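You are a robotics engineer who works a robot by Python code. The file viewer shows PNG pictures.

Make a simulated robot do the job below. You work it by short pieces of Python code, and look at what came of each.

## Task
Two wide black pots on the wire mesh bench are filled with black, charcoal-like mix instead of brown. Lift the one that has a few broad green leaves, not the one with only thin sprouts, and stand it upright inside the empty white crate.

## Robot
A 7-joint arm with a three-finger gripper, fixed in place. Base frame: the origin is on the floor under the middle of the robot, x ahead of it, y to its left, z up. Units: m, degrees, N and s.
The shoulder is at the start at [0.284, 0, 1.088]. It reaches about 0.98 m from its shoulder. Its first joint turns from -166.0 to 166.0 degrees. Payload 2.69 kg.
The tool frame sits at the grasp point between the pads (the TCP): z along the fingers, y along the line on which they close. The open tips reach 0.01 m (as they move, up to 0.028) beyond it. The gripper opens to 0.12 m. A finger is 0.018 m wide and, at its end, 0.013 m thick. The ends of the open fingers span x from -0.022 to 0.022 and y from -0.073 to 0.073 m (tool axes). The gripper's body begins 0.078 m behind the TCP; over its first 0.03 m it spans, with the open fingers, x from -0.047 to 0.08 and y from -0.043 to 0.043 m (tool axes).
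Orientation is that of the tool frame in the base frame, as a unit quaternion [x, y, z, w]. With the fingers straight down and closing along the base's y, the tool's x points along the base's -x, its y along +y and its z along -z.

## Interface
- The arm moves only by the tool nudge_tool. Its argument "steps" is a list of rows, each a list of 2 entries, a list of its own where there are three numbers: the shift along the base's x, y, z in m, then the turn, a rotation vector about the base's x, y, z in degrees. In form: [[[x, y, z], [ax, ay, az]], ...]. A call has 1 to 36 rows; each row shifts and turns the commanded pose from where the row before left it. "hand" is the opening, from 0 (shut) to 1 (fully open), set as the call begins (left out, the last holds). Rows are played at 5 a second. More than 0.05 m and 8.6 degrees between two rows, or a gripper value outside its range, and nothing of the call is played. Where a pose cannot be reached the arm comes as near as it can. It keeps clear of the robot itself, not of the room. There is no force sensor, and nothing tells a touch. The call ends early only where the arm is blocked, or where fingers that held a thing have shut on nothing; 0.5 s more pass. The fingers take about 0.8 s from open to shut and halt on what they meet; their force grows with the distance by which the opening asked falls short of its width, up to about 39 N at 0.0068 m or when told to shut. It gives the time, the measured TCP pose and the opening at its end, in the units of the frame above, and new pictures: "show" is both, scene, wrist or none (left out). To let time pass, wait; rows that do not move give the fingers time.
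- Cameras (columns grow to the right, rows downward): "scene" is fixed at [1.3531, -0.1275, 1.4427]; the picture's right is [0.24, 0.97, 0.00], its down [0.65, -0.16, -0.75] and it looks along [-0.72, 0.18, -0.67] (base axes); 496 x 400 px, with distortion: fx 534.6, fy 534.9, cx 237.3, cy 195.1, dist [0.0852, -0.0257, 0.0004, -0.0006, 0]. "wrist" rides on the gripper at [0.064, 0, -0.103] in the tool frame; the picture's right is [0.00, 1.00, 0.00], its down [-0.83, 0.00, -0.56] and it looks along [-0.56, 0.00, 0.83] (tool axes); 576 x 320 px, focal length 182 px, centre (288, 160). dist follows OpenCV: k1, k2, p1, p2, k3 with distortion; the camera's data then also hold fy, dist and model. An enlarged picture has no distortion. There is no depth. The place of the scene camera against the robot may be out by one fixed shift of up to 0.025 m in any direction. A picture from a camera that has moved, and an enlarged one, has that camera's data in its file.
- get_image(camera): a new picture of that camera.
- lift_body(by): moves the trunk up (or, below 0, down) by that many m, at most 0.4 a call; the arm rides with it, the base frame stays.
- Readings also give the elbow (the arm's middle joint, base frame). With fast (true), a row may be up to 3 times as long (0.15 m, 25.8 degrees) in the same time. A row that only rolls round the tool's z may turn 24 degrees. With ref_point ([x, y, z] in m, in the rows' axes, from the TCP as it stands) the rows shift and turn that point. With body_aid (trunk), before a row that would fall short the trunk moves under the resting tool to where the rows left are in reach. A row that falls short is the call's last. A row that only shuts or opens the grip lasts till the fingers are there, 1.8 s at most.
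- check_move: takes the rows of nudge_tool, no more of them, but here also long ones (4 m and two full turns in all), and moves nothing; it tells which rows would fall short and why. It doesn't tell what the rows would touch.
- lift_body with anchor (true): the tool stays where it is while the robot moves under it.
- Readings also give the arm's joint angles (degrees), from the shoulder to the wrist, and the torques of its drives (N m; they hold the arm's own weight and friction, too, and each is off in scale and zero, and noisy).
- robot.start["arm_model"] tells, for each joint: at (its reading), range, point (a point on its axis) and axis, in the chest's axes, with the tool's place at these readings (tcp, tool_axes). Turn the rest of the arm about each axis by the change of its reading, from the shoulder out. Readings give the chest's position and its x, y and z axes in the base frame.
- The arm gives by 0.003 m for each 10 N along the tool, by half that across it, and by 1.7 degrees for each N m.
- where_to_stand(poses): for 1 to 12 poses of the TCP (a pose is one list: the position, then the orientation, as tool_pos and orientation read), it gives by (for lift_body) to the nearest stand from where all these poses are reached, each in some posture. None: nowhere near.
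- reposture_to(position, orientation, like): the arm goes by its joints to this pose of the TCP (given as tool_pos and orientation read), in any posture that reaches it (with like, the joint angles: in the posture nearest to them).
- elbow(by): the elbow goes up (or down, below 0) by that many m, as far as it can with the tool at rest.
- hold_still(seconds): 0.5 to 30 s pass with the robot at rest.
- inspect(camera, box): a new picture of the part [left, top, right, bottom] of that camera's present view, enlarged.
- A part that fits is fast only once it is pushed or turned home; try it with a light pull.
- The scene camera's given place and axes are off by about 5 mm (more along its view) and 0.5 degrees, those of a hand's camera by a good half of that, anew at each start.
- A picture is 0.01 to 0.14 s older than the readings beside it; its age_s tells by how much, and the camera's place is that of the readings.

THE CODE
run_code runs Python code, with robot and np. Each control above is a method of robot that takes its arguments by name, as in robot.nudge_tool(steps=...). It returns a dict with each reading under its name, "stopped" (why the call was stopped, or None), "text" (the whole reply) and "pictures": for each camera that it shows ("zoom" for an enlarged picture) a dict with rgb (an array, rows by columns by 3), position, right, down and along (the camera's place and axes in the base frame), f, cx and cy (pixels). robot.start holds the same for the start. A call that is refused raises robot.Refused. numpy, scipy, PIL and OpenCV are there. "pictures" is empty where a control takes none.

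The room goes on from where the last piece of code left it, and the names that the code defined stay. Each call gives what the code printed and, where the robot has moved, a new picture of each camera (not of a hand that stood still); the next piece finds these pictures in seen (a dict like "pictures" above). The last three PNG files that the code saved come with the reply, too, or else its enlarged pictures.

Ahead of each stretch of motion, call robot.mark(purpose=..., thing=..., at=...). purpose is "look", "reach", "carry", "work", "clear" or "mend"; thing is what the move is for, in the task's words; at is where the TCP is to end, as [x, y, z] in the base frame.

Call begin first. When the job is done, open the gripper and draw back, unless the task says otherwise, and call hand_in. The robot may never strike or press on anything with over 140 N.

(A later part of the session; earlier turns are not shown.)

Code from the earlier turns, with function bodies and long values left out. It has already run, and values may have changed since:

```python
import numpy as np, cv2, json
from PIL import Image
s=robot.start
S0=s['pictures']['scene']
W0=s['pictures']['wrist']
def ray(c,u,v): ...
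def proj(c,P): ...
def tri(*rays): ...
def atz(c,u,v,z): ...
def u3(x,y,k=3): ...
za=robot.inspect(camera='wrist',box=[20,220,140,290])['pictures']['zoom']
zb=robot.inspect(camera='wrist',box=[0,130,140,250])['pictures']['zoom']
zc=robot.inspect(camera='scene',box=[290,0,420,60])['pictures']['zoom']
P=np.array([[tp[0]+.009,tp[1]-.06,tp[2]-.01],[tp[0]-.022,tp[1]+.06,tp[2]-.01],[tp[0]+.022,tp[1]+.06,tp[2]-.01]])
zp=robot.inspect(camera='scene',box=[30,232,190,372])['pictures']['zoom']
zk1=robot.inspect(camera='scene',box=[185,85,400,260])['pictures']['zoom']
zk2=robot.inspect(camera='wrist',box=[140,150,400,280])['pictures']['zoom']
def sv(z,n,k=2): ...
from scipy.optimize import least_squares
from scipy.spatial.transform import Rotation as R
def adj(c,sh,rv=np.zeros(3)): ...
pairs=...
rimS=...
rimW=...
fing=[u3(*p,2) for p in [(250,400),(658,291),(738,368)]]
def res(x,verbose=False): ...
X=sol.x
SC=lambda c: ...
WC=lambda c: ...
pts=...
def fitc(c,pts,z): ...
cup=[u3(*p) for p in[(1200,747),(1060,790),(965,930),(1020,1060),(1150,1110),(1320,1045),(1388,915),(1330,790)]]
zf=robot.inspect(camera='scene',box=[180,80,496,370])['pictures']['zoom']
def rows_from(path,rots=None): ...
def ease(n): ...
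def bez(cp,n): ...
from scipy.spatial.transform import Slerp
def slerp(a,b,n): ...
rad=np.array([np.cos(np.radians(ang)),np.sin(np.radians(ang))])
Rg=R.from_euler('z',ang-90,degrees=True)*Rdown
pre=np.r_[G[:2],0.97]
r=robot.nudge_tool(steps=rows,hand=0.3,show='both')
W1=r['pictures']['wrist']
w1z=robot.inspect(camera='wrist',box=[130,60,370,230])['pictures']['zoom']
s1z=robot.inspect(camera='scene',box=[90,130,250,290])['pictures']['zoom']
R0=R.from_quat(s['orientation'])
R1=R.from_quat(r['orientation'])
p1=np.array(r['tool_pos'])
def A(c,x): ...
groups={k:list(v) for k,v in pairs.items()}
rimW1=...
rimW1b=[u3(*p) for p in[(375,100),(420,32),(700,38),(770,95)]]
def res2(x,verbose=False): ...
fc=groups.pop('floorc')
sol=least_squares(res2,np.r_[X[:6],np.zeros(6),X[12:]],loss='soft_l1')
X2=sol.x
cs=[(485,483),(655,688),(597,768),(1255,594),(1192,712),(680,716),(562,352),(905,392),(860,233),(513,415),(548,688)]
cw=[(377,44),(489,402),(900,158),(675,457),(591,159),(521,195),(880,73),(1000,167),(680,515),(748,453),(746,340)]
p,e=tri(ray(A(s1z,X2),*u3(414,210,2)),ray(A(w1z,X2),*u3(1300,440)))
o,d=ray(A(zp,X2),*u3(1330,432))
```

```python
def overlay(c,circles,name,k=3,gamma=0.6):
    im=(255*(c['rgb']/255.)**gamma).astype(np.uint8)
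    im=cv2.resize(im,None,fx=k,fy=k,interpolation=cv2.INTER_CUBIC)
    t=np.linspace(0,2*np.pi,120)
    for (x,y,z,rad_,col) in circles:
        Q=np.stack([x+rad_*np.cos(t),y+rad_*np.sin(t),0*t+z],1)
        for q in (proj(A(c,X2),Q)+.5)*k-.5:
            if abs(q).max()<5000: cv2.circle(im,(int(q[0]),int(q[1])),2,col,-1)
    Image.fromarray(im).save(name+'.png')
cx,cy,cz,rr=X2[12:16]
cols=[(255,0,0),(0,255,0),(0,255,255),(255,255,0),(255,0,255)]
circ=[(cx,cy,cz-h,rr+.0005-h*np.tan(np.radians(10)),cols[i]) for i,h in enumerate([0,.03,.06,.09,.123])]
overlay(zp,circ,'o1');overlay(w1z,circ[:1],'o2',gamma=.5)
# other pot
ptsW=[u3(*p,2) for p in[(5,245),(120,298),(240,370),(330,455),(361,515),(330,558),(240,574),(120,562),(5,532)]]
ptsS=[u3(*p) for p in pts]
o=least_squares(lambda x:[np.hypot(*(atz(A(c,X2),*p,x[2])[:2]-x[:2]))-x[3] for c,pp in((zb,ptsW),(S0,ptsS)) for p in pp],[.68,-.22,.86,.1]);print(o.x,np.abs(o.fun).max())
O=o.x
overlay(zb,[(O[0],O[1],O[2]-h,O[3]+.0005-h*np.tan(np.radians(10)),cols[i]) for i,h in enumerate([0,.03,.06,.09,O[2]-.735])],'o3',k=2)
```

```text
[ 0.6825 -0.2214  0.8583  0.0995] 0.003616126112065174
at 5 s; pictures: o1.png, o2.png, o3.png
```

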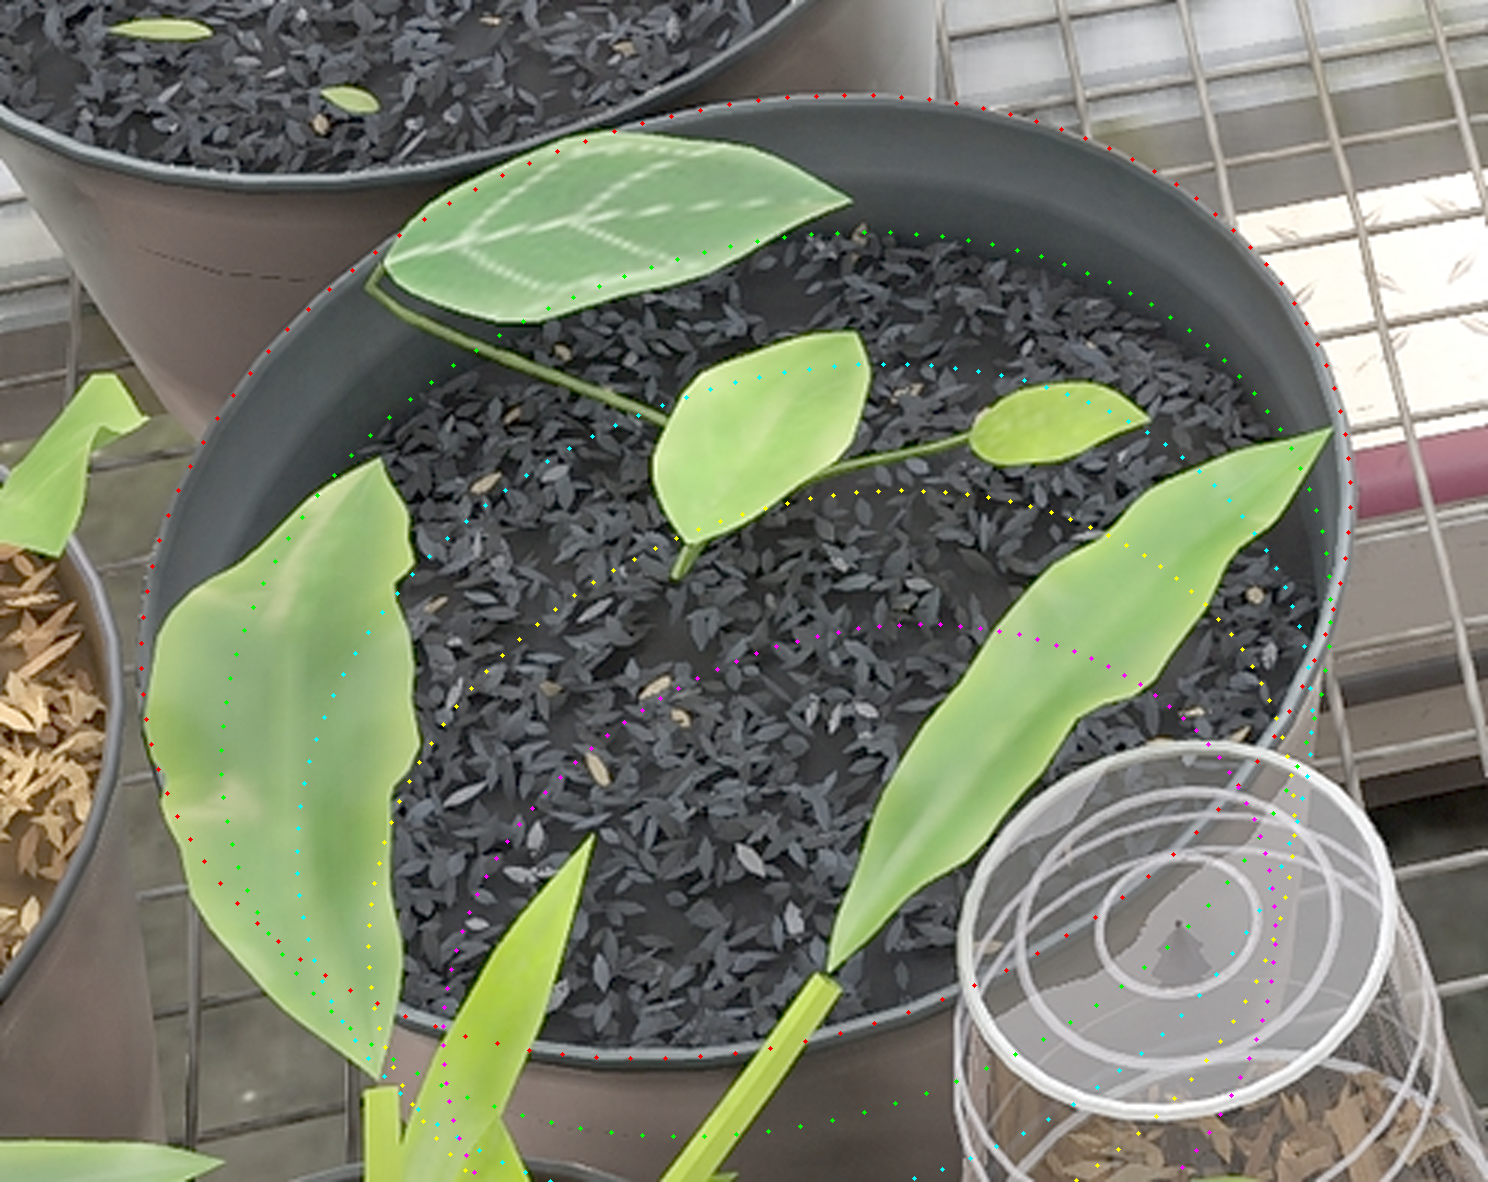

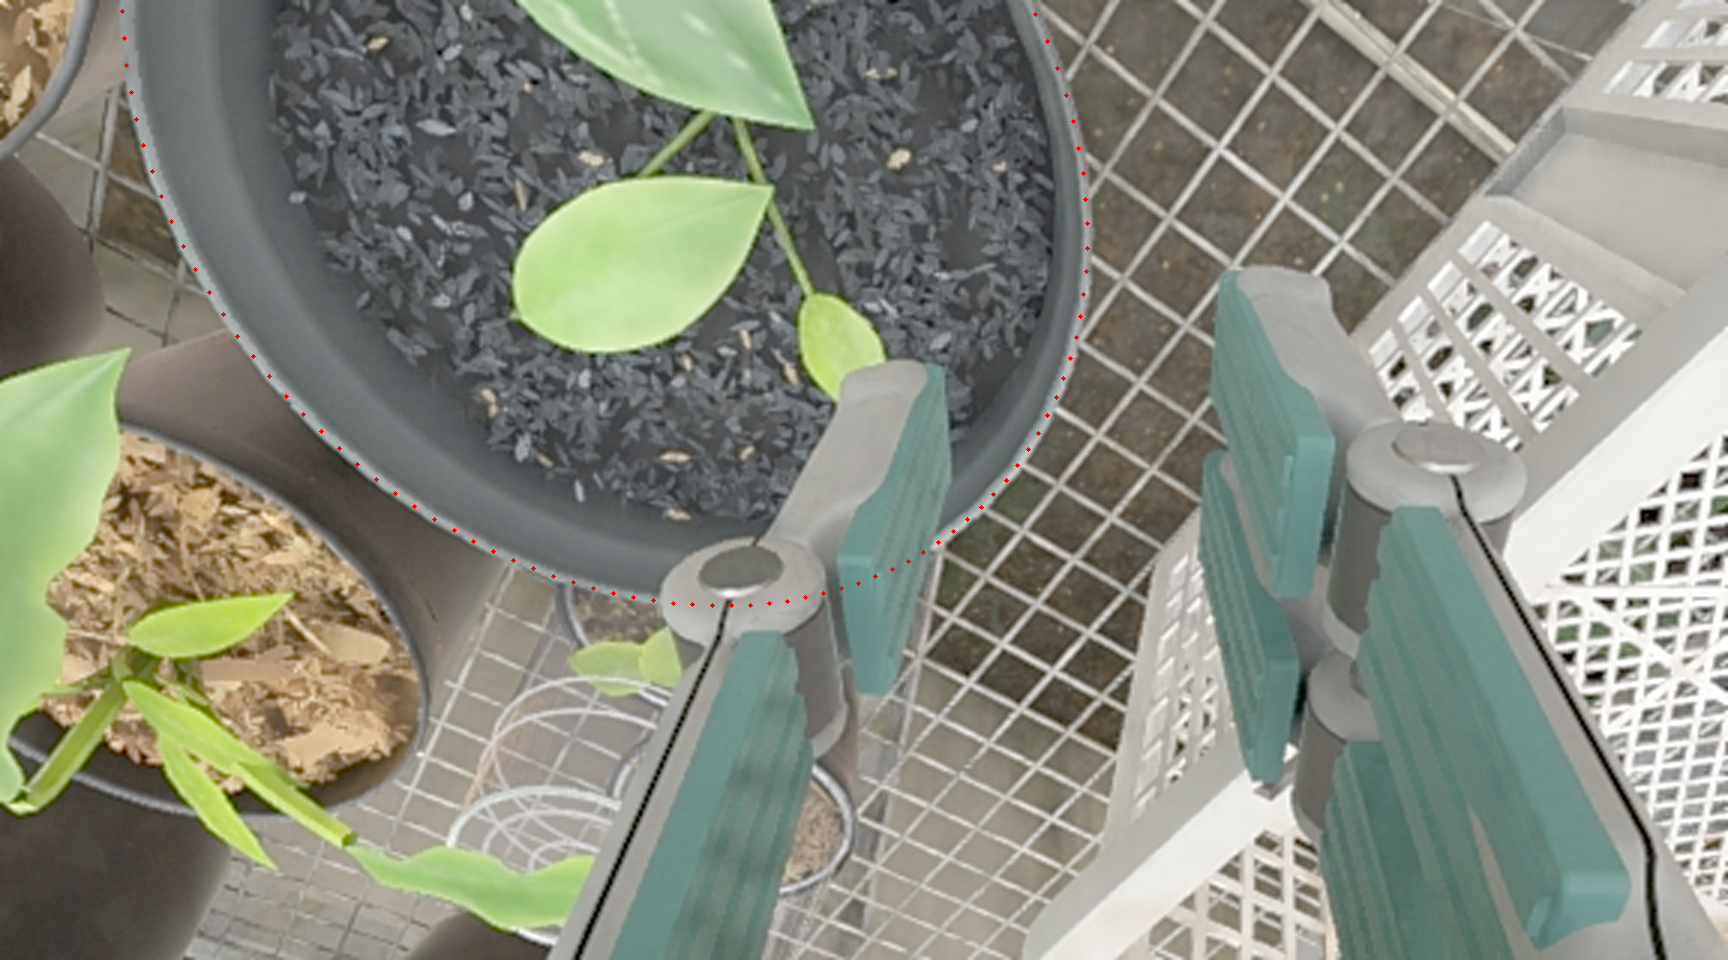

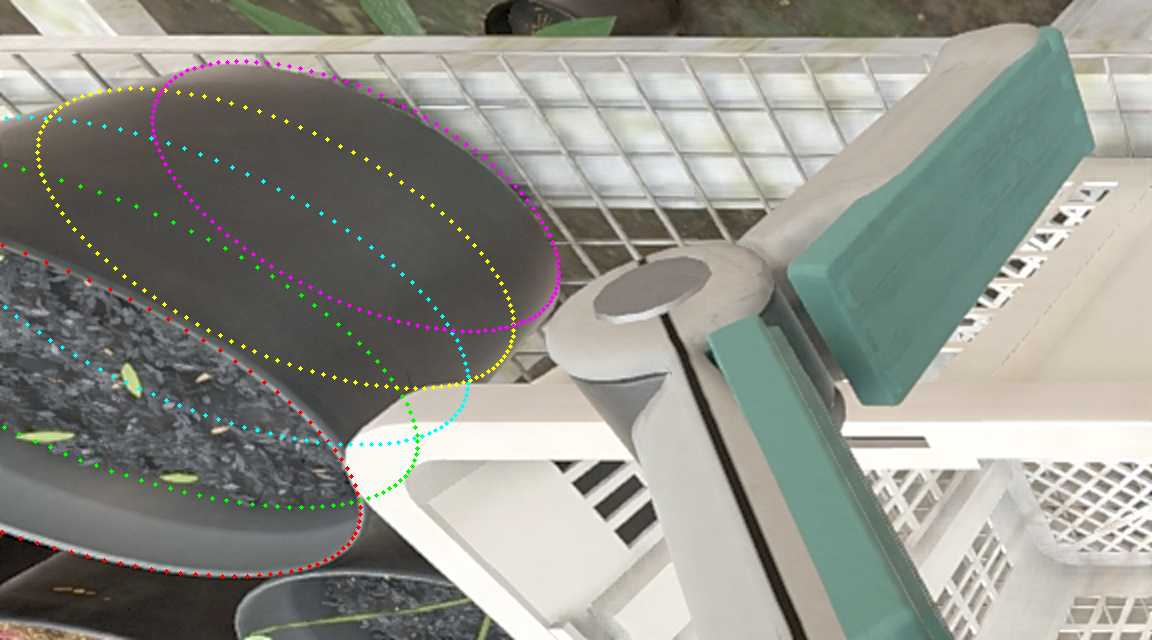

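```python
C=X2[12:14].copy()
G=np.r_[C+rad*0.0936,0.8585]
Rg2=Rg*R.from_euler('x',10,degrees=True)
print('tool z',Rg2.apply([0,0,1]),'rad',rad)
assert Rg2.apply([0,0,1])[:2]@rad<0
cmd_p=pre.copy();cmd_R=Rg
off=p1-pre;print(off)
n=10
path=bez([p1,p1+[0,0,-.04],G+np.r_[rad*0.003,0.035],G],n)
rots=Slerp([0,1],R.concatenate([Rg,Rg2]))(np.clip(ease(n)*1.35,0,1))
rows=rows_from(path,rots)
r=robot.nudge_tool(steps=rows,show='both');print(r['text'],G)
w2z=robot.inspect(camera='wrist',box=[190,70,390,210])['pictures']['zoom'];sv(w2z,'w2z',2)
s2z=robot.inspect(camera='scene',box=[90,160,250,320])['pictures']['zoom'];sv(s2z,'s2z',2)
```

```text
tool z [ 0.0996 -0.1422 -0.9848] rad [-0.5736  0.8192]
[0.0014 0.0006 0.0008]
time_s: 7.8
tool_pos: [0.8188, -0.0965, 0.8604]
orientation: [-0.3, 0.95, -0.081, 0.026]
width: 0.036
joint angles: [-4.8, 42.0, -16.0, 104.8, 7.2, 27.8, -47.8]
joint torques: [0.37, -25.95, -3.04, -6.25, -0.12, -0.44, 0.13]
elbow: [0.5766, 0.0124, 1.3558]
joints allow a turn about the tool's z of: [270.0, -180.0]
trunk travel left (down, up): [-0.385, 0.201]
chest position: [0.2836, 0.0002, 1.0851]
chest axes: [[1.0, 0.0, -0.0011], [0.0, 1.0, -0.0001], [0.0011, 0.0001, 1.0]] [ 0.8201 -0.0954  0.8585]
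at 8 s; pictures: scene, wrist, w2z.png, s2z.png
```

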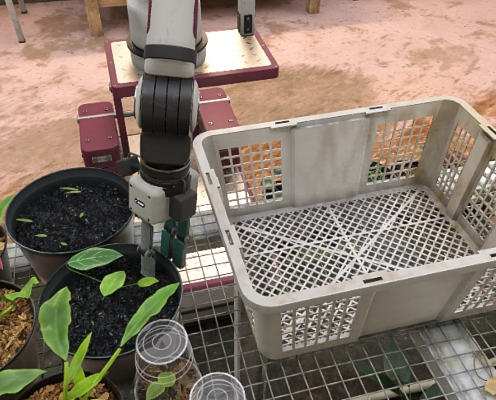

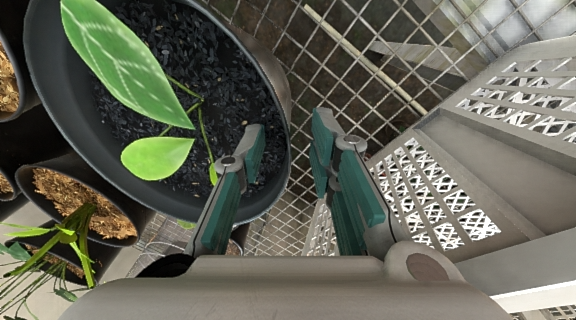

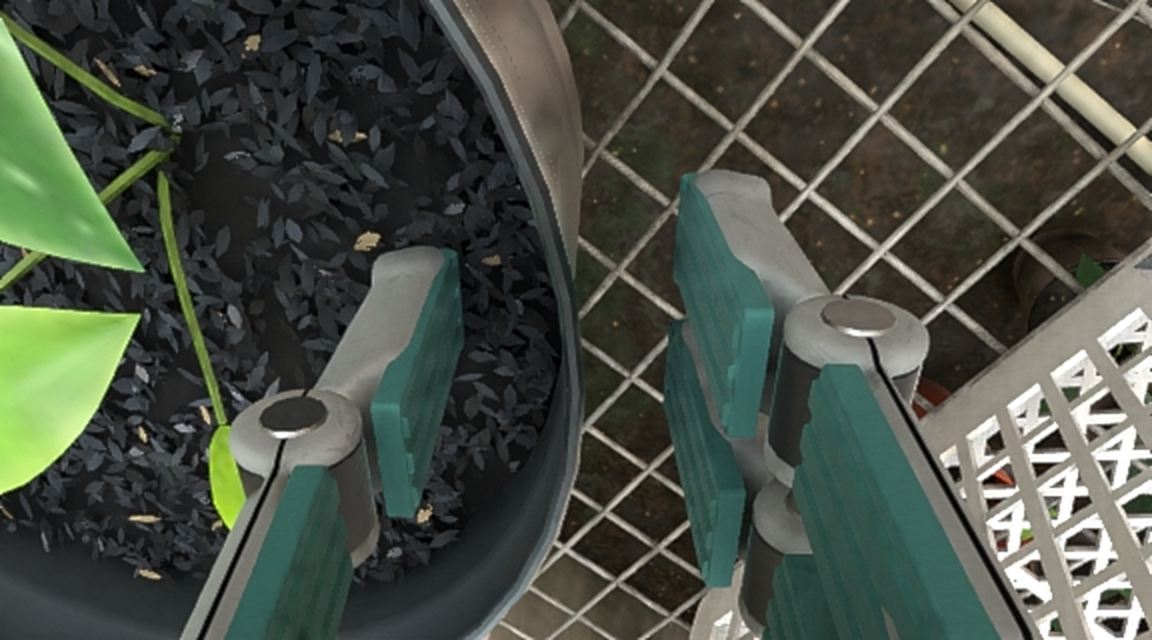

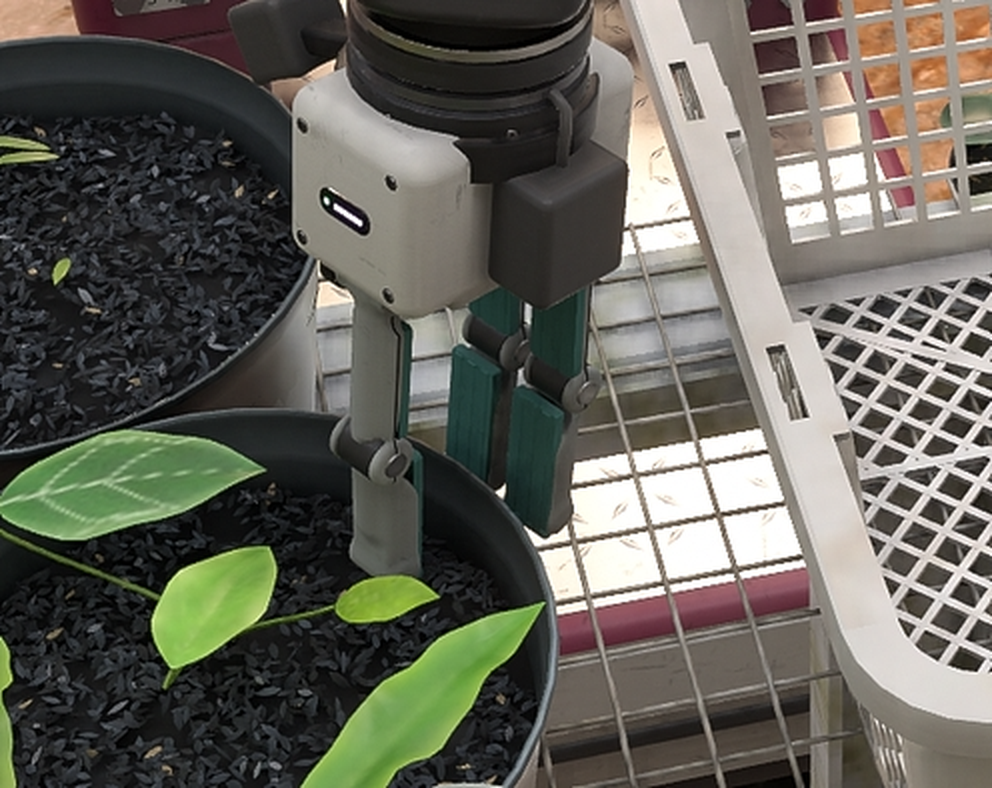

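```python
T_empty=np.array(r['joint torques'])
r=robot.nudge_tool(steps=[[[0,0,-.003],[0,0,0]]]+[[[0,0,0],[0,0,0]]]*2,hand=0,show='both');print(r['text'])
pg=np.array(r['tool_pos']);Rgr=R.from_quat(r['orientation'])
w3z=robot.inspect(camera='wrist',box=[0,0,400,260])['pictures']['zoom'];sv(w3z,'w3z',2)
s3z=robot.inspect(camera='scene',box=[20,170,250,380])['pictures']['zoom'];sv(s3z,'s3z',2)
W3=r['pictures']['wrist']
```

```text
time_s: 8.5
tool_pos: [0.8186, -0.0966, 0.8574]
orientation: [-0.3, 0.95, -0.08, 0.028]
width: 0.0052
joint angles: [-4.6, 42.2, -15.7, 104.8, 7.3, 27.4, -47.9]
joint torques: [0.04, -23.26, -2.88, -5.24, 0.05, 0.16, 0.23]
elbow: [0.5753, 0.0135, 1.3528]
joints allow a turn about the tool's z of: [270.0, -180.0]
trunk travel left (down, up): [-0.385, 0.201]
chest position: [0.2836, 0.0002, 1.0852]
chest axes: [[1.0, 0.0, -0.0011], [0.0, 1.0, -0.0001], [0.0011, 0.0001, 1.0]]
at 9 s; pictures: scene, wrist, w3z.png, s3z.png
```

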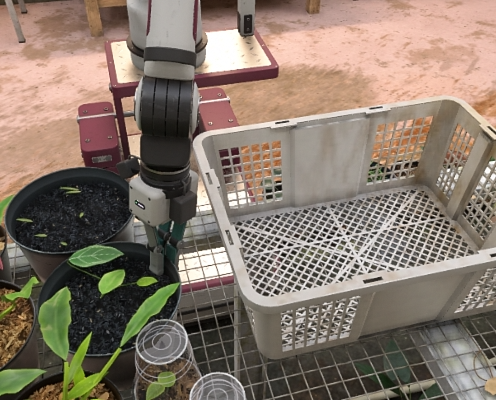

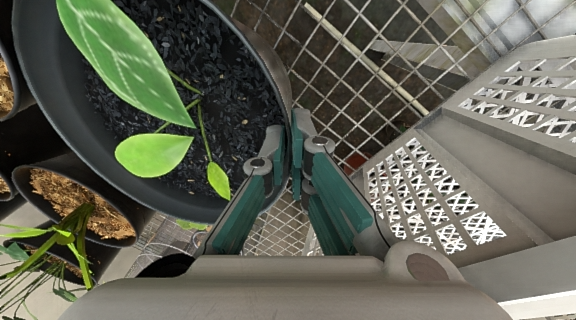

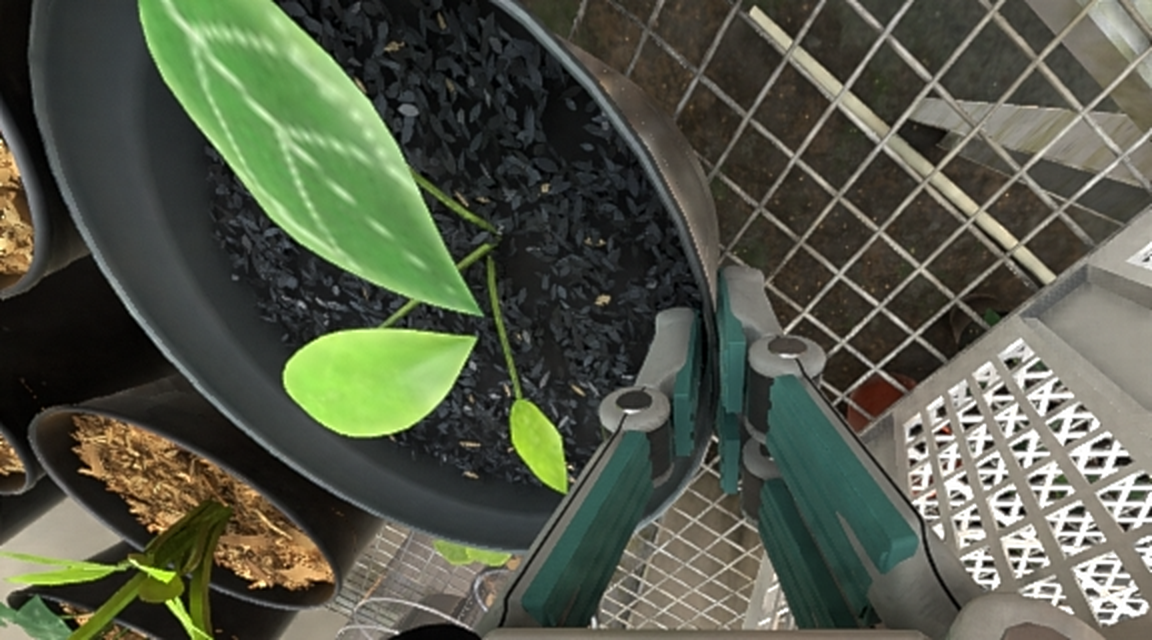

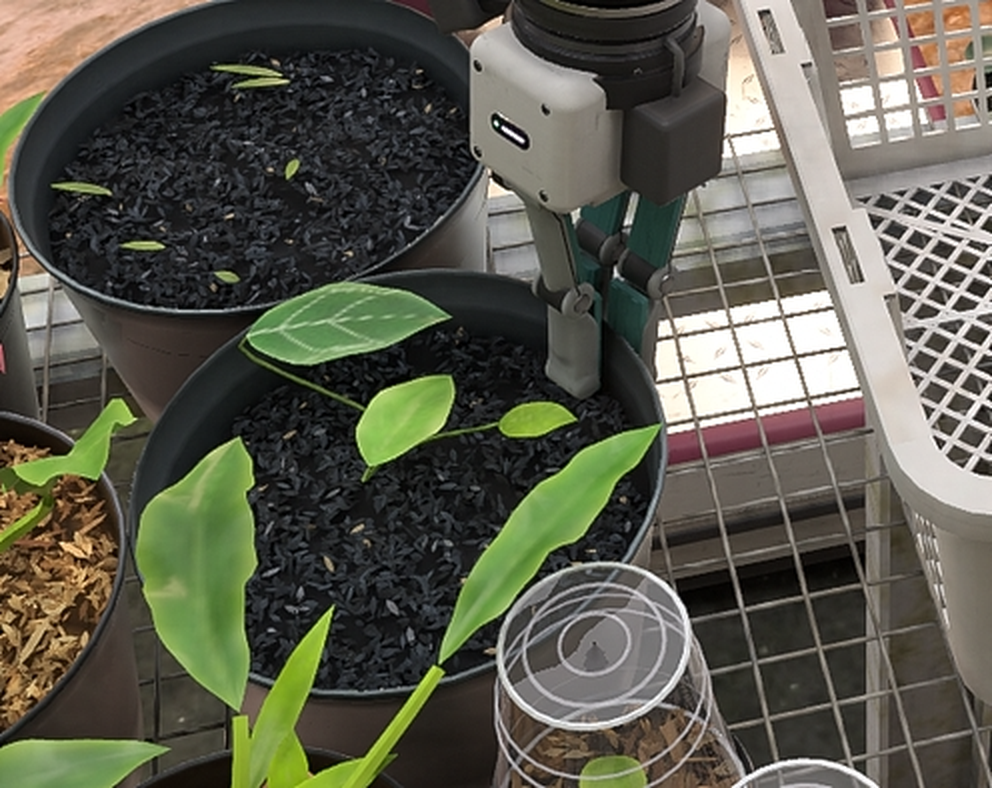

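```python
goalC=np.array([0.80,0.22])
goal=np.r_[goalC+(pg[:2]-C),pg[2]+0.006]
robot.mark(purpose='carry',thing='wide black pot with broad green leaves',at=goal.tolist())
path=bez([pg,pg+[0,0.001,.015],pg+[-.006,.018,.04]],7)
r=robot.nudge_tool(steps=rows_from(path),show='both');print(r['text'])
p4=np.array(r['tool_pos']);R4=R.from_quat(r['orientation'])
w4z=robot.inspect(camera='wrist',box=[0,0,400,260])['pictures']['zoom'];sv(w4z,'w4z',2);w4z['Rt']=R4;w3z['Rt']=Rgr
s4z=robot.inspect(camera='scene',box=[20,170,250,380])['pictures']['zoom'];sv(s4z,'s4z',2)
```

```text
time_s: 10.3
tool_pos: [0.8116, -0.0778, 0.896]
orientation: [-0.298, 0.951, -0.08, 0.025]
width: 0.0052
joint angles: [-7.9, 37.4, -17.4, 106.0, 6.0, 31.5, -45.3]
joint torques: [-0.52, -28.38, -3.79, -9.21, -0.58, -0.92, 0.22]
elbow: [0.5519, 0.0246, 1.3772]
joints allow a turn about the tool's z of: [260.0, -180.0]
trunk travel left (down, up): [-0.385, 0.201]
chest position: [0.2838, 0.0002, 1.085]
chest axes: [[1.0, 0.0, -0.0013], [0.0, 1.0, -0.0001], [0.0013, 0.0001, 1.0]]
at 10 s; pictures: scene, wrist, w4z.png, s4z.png
```

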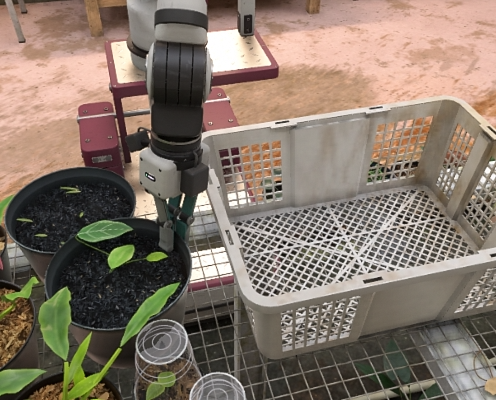

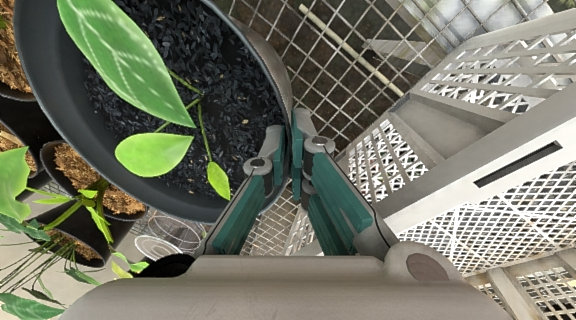

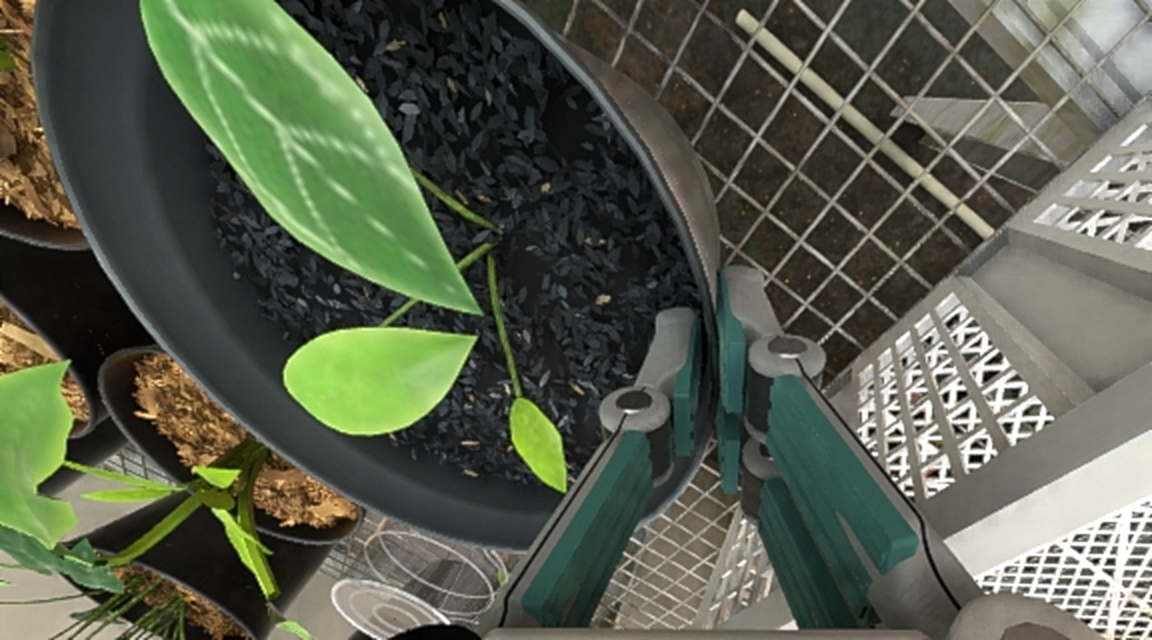

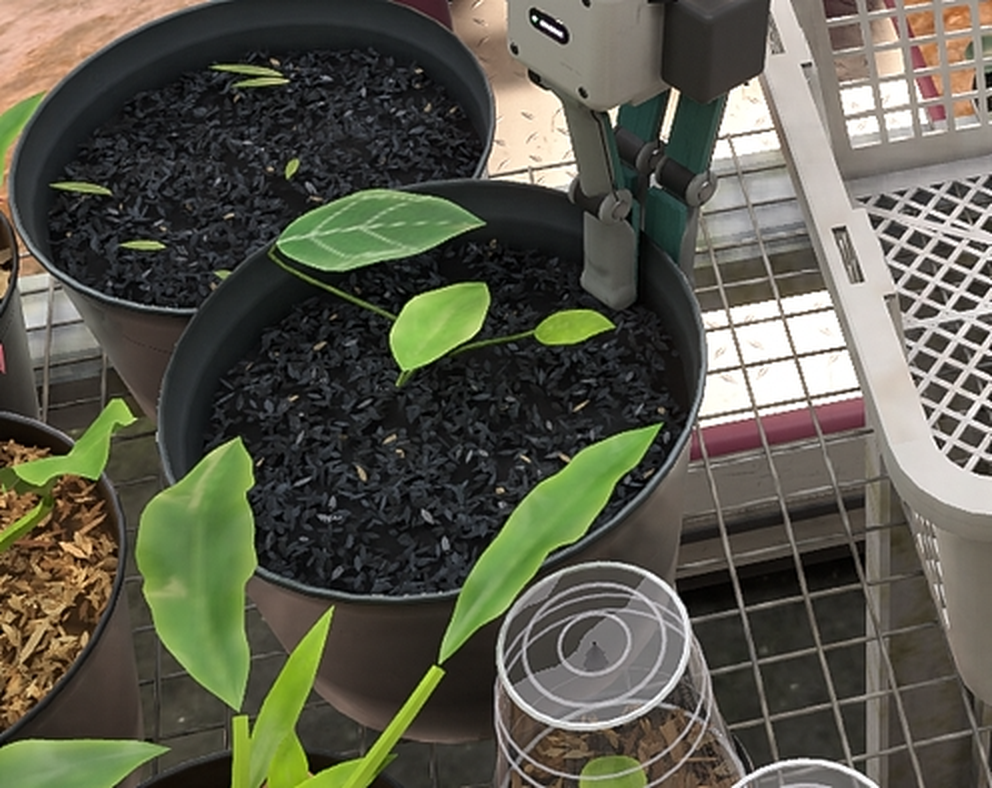

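```python
def fitrim(obs,x0):
    def f(x):
        n=R.from_rotvec([x[3],x[4],0]).apply([0,0,1]);e=[]
        for c,pp in obs:
            for p in pp:
                o,d=ray(A(c,X2),*p);t=(x[:3]-o)@n/(d@n);e.append(np.linalg.norm(o+t*d-x[:3])-rr)
        return e
    o=least_squares(f,np.r_[x0,0,0]);return o.x[:3],R.from_rotvec([o.x[3],o.x[4],0]).apply([0,0,1]),np.abs(o.fun).max()
rs=[u3(*p,2) for p in[(470,180),(550,188),(680,270),(705,345),(690,430),(640,505),(570,552),(420,597),(330,594),(265,570),(165,465),(165,400),(195,320),(250,255)]]
rw=[u3(*p,2) for p in[(35,60),(52,170),(100,272),(180,373),(280,458),(400,523),(510,549),(680,485),(714,300),(690,210),(630,122),(570,58),(520,12)]]
c4,n4,e=fitrim([(s4z,rs),(w4z,rw)],[.866,-.154,.897]);print(c4,n4,np.degrees(np.arccos(n4[2])),e)
print('leaf tip now',tri(ray(A(s4z,X2),*u3(239,438,2)),ray(A(w4z,X2),*u3(70,360,2))))
print('leaf2 old px',proj(A(s4z,X2),atz(A(zp,X2),*u3(1330,432),.94))*2+.5, proj(A(s4z,X2),atz(A(zp,X2),*u3(380,460),.924))*2+.5)
c_t=R4.inv().apply(c4-p4);n_t=R4.inv().apply(n4)
print(c_t,n_t)
```

```text
[ 0.8644 -0.1539  0.8977] [-0.0011  0.0204  0.9998] 1.1687605239775296 0.0027163111101291687
leaf tip now (array([ 0.9032, -0.2174,  0.9254]), [5.331970426447797e-05, 5.3319704264535486e-05])
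leaf2 old px [[661.8425 424.7619]] [[239.9548 437.2076]]
[ 0.0001 -0.0917  0.0138] [-0.0106 -0.1499 -0.9886]
at 10 s; pictures: none, as the robot has not moved
```

```python
W3['Rt']=Rgr
def ortho(c,xr,yr,z,st=.001):
    xs=np.arange(*xr,st);ys=np.arange(*yr,st);g=np.stack(np.meshgrid(xs,ys),-1).reshape(-1,2)
    uv=proj(A(c,X2),np.c_[g,np.full(len(g),z)]).reshape(len(ys),len(xs),2).astype(np.float32)
    im=cv2.remap(cv2.cvtColor(c['rgb'],cv2.COLOR_RGB2GRAY).astype(np.float32),uv[...,0],uv[...,1],cv2.INTER_LINEAR)
    return im
def hp(a): return cv2.GaussianBlur(a,(0,0),1)-cv2.GaussianBlur(a,(0,0),6)
def ncc(a,b): a=hp(a);b=hp(b);return float((a*b).sum()/np.sqrt((a*a).sum()*(b*b).sum()))
zs=np.arange(.72,.76,.001)
for nm,a,b,xr,yr in[('bench w/w',w1z,w3z,(.75,.83),(-.09,-.03)),('bench s/w',s1z,w3z,(.73,.80),(-.06,-.02)),('floor s/w',zf,W1,(.74,.82),(.17,.30))]:
    v=[ncc(ortho(a,xr,yr,z),ortho(b,xr,yr,z)) for z in zs];print(nm,zs[np.argmax(v)],max(v))
print(tri(*[ray(A(c,X2),*q) for c,q in fc]))
# path of the pot's rim centre
from scipy.interpolate import PchipInterpolator
def spl(wp,n,flat=0.25):
    wp=np.array(wp);d=np.r_[0,np.cumsum(np.linalg.norm(np.diff(wp,axis=0),axis=1))]
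    B=PchipInterpolator(d,wp)(np.linspace(0,d[-1],600))
    L=np.r_[0,np.cumsum(np.linalg.norm(np.diff(B,axis=0),axis=1))];e=ease(n)*L[-1]
    return np.stack([np.interp(e,L,B[:,j]) for j in range(3)],1)
wp=[c4,[.853,-.135,.925],[.846,-.13,.96],[.843,-.125,1.03],[.838,-.09,1.085],[.825,0,1.10],[.81,.11,1.088],[.801,.20,1.02],[.80,.22,.94],[.80,.22,.877]]
cp=spl(wp,36)
for q in cp:
    def rad_at(z):
        h=q[2]-z
        return np.nan if h>.126 else .0945-max(h,0)*np.tan(np.radians(10))
    print(q,'other %.3f'%(np.hypot(*(q[:2]-O[:2]))-.1-rad_at(.859)),'crate %.3f'%(abs(q[1]+.006)-.013-rad_at(.92)),'bottom %.3f'%(q[2]-.124))
print(np.linalg.norm(np.diff(cp,axis=0),axis=1).max())
lev=R.align_vectors([[0,0,1]],[n4])[0]
rows=rows_from(cp,slerp(R4,lev*R4,36))
print(robot.check_move(steps=rows)['text'])
```

```text
bench w/w 0.744 0.7288095951080322
bench s/w 0.722 0.1806633323431015
floor s/w 0.742 0.8861964344978333
(array([0.8005, 0.2346, 0.743 ]), [0.00011307001798591567, 0.0001130700179859292])
[ 0.8644 -0.1539  0.8977] other 0.006 crate 0.040 bottom 0.774
[ 0.864  -0.1531  0.8985] other 0.006 crate 0.040 bottom 0.774
[ 0.8626 -0.1505  0.901 ] other 0.006 crate 0.037 bottom 0.777
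[ 0.8604 -0.1464  0.9054] other 0.007 crate 0.033 bottom 0.781
[ 0.8575 -0.1412  0.9119] other 0.007 crate 0.028 bottom 0.788
[ 0.8541 -0.1362  0.9214] other 0.008 crate 0.023 bottom 0.797
[ 0.8506 -0.1331  0.9342] other 0.009 crate 0.022 bottom 0.810
[ 0.8473 -0.1311  0.9495] other 0.009 crate 0.023 bottom 0.826
[ 0.8455 -0.1294  0.9673] other 0.012 crate 0.024 bottom 0.843
[ 0.8446 -0.1282  0.9872] other nan crate 0.027 bottom 0.863
[ 0.8439 -0.127   1.0089] other nan crate 0.029 bottom 0.885
[ 0.8429 -0.1247  1.0321] other nan crate 0.031 bottom 0.908
[ 0.8414 -0.1162  1.0554] other nan crate nan bottom 0.931
[ 0.8395 -0.1013  1.0767] other nan crate nan bottom 0.953
[ 0.8362 -0.0778  1.0892] other nan crate nan bottom 0.965
[ 0.8323 -0.0507  1.0954] other nan crate nan bottom 0.971
[ 0.8282 -0.0224  1.099 ] other nan crate nan bottom 0.975
[0.8241 0.0065 1.0999] other nan crate nan bottom 0.976
[0.8199 0.0357 1.0985] other nan crate nan bottom 0.975
[0.8158 0.0647 1.0955] other nan crate nan bottom 0.972
[0.812  0.0933 1.0912] other nan crate nan bottom 0.967
[0.8087 0.1212 1.0849] other nan crate nan bottom 0.961
[0.806  0.1464 1.0728] other nan crate nan bottom 0.949
[0.8038 0.1685 1.0571] other nan crate nan bottom 0.933
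[0.802  0.1872 1.0389] other nan crate 0.107 bottom 0.915
[0.801  0.2008 1.0183] other nan crate 0.117 bottom 0.894
[0.8005 0.2095 0.9965] other nan crate 0.121 bottom 0.873
[0.8002 0.2154 0.9756] other 0.278 crate 0.124 bottom 0.852
[0.8   0.219 0.956] other 0.278 crate 0.124 bottom 0.832
[0.8    0.22   0.9381] other 0.276 crate 0.122 bottom 0.814
[0.8    0.22   0.9223] other 0.273 crate 0.119 bottom 0.798
[0.8    0.22   0.9087] other 0.271 crate 0.118 bottom 0.785
[0.8    0.22   0.8974] other 0.269 crate 0.118 bottom 0.773
[0.8    0.22   0.8885] other 0.267 crate 0.118 bottom 0.765
[0.8    0.22   0.8821] other 0.266 crate 0.118 bottom 0.758
[0.8    0.22   0.8783] other 0.266 crate 0.118 bottom 0.754
[0.8   0.22  0.877] other 0.265 crate 0.118 bottom 0.753
0.029458545774412453
every row is in reach
at 10 s; pictures: scene, wrist
```

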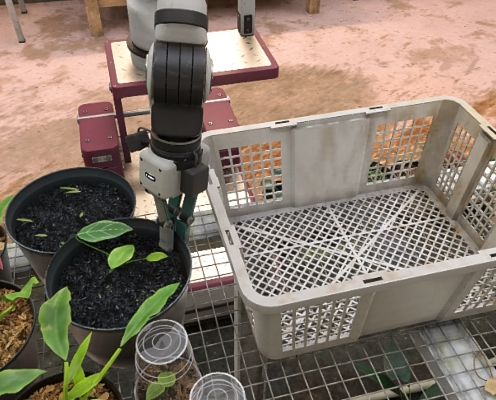

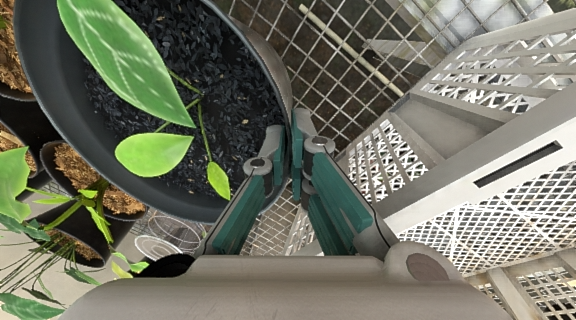

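```python
wp=[c4,[.856,-.135,.925],[.850,-.13,.96],[.846,-.125,1.03],[.839,-.09,1.085],[.825,0,1.10],[.81,.11,1.088],[.801,.20,1.02],[.80,.22,.94],[.80,.22,.877]]
cp=spl(wp,36)
rows=rows_from(cp,slerp(R4,lev*R4,36))
r=robot.nudge_tool(steps=rows,show='both');print(r['text'],r['stopped'])
p5=np.array(r['tool_pos']);R5=R.from_quat(r['orientation']);W5=r['pictures']['wrist'];W5['Rt']=R5
w5z=robot.inspect(camera='wrist',box=[0,0,400,260])['pictures']['zoom'];sv(w5z,'w5z',2);w5z['Rt']=R5
s5z=robot.inspect(camera='scene',box=[270,120,460,290])['pictures']['zoom'];sv(s5z,'s5z',2)
print(p5+R5.apply(c_t),R5.apply(n_t))
```

```text
time_s: 18.2
tool_pos: [0.7479, 0.2978, 0.8745]
orientation: [-0.301, 0.95, -0.074, 0.031]
width: 0.0052
joint angles: [-45.4, 43.1, -12.6, 97.6, -0.8, 39.2, 1.8]
joint torques: [-0.72, -30.94, -3.92, -8.32, -0.89, -0.28, 0.27]
elbow: [0.4964, 0.2054, 1.3495]
joints allow a turn about the tool's z of: [220.0, -220.0]
trunk travel left (down, up): [-0.385, 0.201]
chest position: [0.2859, 0.0014, 1.0876]
chest axes: [[1.0, 0.0, -0.0011], [0.0, 1.0, -0.001], [0.0011, 0.001, 1.0]] None
[0.8013 0.222  0.8754] [-0.0086  0.0057  0.9999]
at 18 s; pictures: scene, wrist, w5z.png, s5z.png
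```

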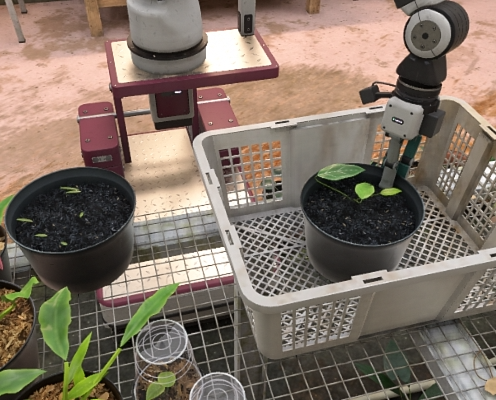

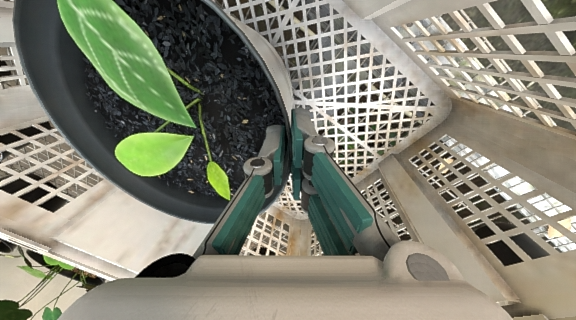

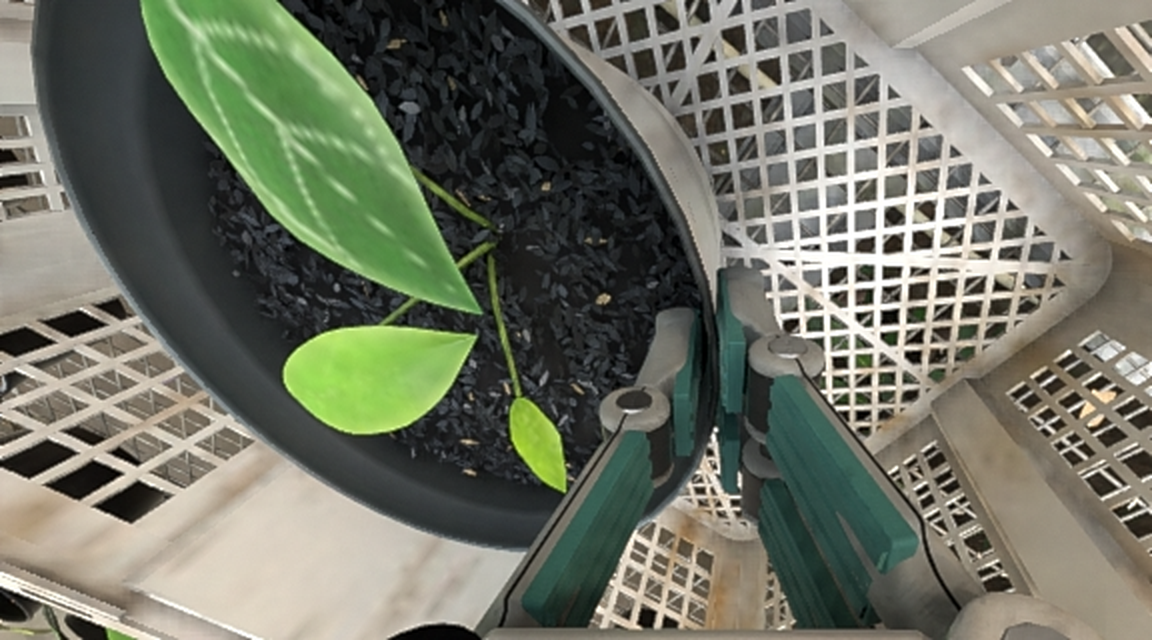

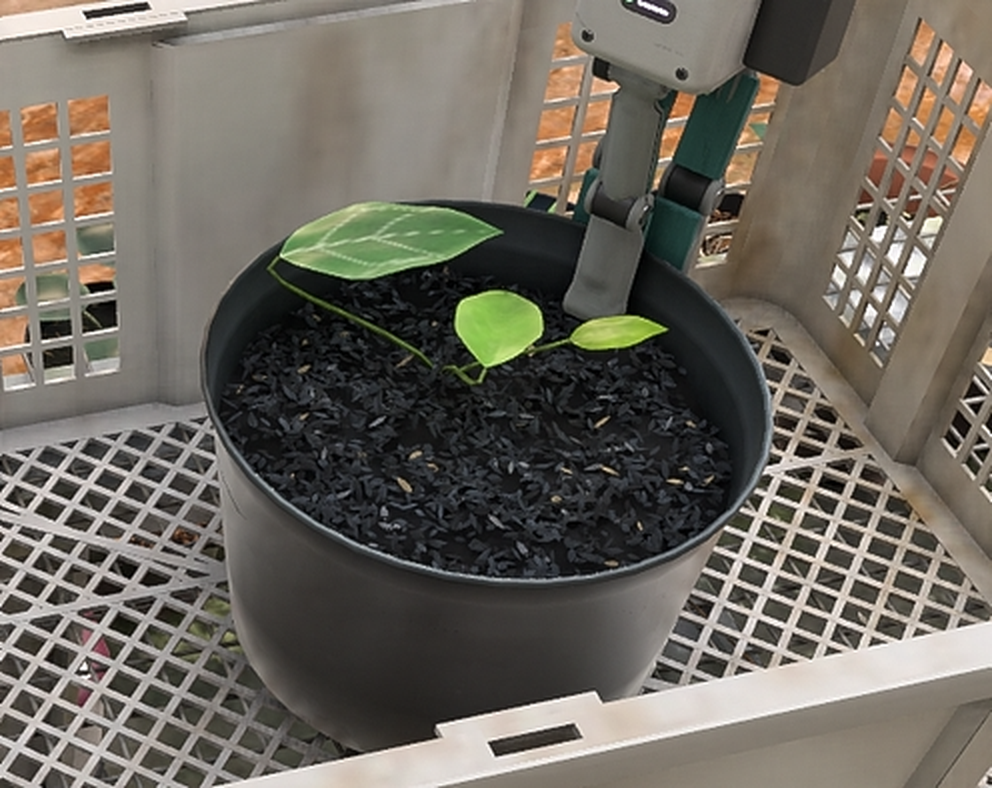

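```python
rs=[u3(*p,2) for p in[(480,201),(570,218),(700,285),(750,345),(768,410),(750,485),(690,545),(620,572),(520,583),(420,570),(320,530),(240,462),(203,370),(220,300),(260,258)]]
c5,n5,e=fitrim([(s5z,rs),(w5z,rw)],[.80,.22,.875]);print(c5,n5,np.degrees(np.arccos(n5[2])),e)
b4=[u3(*p,2) for p in[(325,700),(370,729),(420,741),(480,740)]]
b5=[u3(*p,2) for p in[(270,693),(300,721),(355,750)]]
def f(x):
    e=[]
    for c,pp,cc,n in((s4z,b4,c4,n4),(s5z,b5,c5,n5)):
        b=cc-n*x[0]
        for p in pp:
            o,d=ray(A(c,X2),*p);t=(b-o)@n/(d@n);e.append(np.linalg.norm(o+t*d-b)-x[1])
    return e
o=least_squares(f,[.123,.072]);print(o.x,o.fun)
for H in(.118,.12,.122,.124):print(H,np.array(f([H,0])))
v=[ncc(ortho(zf,(.70,.80),(.33,.40),z),ortho(w5z,(.70,.80),(.33,.40),z)) for z in zs];print('floor',zs[np.argmax(v)],max(v))
w2z['Rt']=R.from_quat([-0.3, 0.95, -0.081, 0.026])
S5=r['pictures']['scene']
for a,b in((w1z,w2z),(w4z,w2z),(w1z,w4z)):
    v=[ncc(ortho(a,(.77,.83),(-.085,-.04),z),ortho(b,(.77,.83),(-.085,-.04),z)) for z in zs];print('bench',zs[np.argmax(v)],max(v))
```

```text
[0.8002 0.2199 0.8767] [ 0.0028 -0.0057  1.    ] 0.36197538175020616 0.0032218633982431244
[0.1188 0.0753] [-0.0002  0.0003 -0.0001 -0.0004  0.0001  0.0005 -0.0003]
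0.118 [0.0753 0.076  0.0757 0.0754 0.0759 0.0764 0.0757]
0.12 [0.0747 0.0751 0.0746 0.0742 0.0747 0.075  0.0741]
0.122 [0.0742 0.0742 0.0735 0.0729 0.0735 0.0736 0.0725]
0.124 [0.0736 0.0733 0.0724 0.0717 0.0724 0.0722 0.0708]
floor 0.743 0.7523690462112427
bench 0.748 0.6362524032592773
bench 0.737 0.747745156288147
bench 0.744 0.7611002922058105
at 18 s; pictures: none, as the robot has not moved
```

```python
path=p5+ease(5)[:,None]*np.array([0,0,-.016])
r=robot.nudge_tool(steps=rows_from(path),show='both');print(r['text'],r['stopped'])
p6=np.array(r['tool_pos']);R6=R.from_quat(r['orientation'])
w6z=robot.inspect(camera='wrist',box=[0,0,400,260])['pictures']['zoom'];sv(w6z,'w6z',2);w6z['Rt']=R6
s6z=robot.inspect(camera='scene',box=[270,120,460,290])['pictures']['zoom'];sv(s6z,'s6z',2)
```

```text
time_s: 19.9
tool_pos: [0.747, 0.2975, 0.8613]
orientation: [-0.302, 0.95, -0.078, 0.029]
width: 0.0052
joint angles: [-45.9, 44.5, -12.8, 97.7, -1.1, 38.3, 2.4]
joint torques: [0.64, -26.46, -3.1, -6.84, -0.32, 0.03, 0.23]
elbow: [0.5002, 0.212, 1.3417]
joints allow a turn about the tool's z of: [220.0, -220.0]
trunk travel left (down, up): [-0.384, 0.202]
chest position: [0.2858, 0.0004, 1.0863]
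chest axes: [[1.0, 0.0, -0.001], [0.0, 1.0, -0.001], [0.001, 0.001, 1.0]] None
at 20 s; pictures: scene, wrist, w6z.png, s6z.png
```

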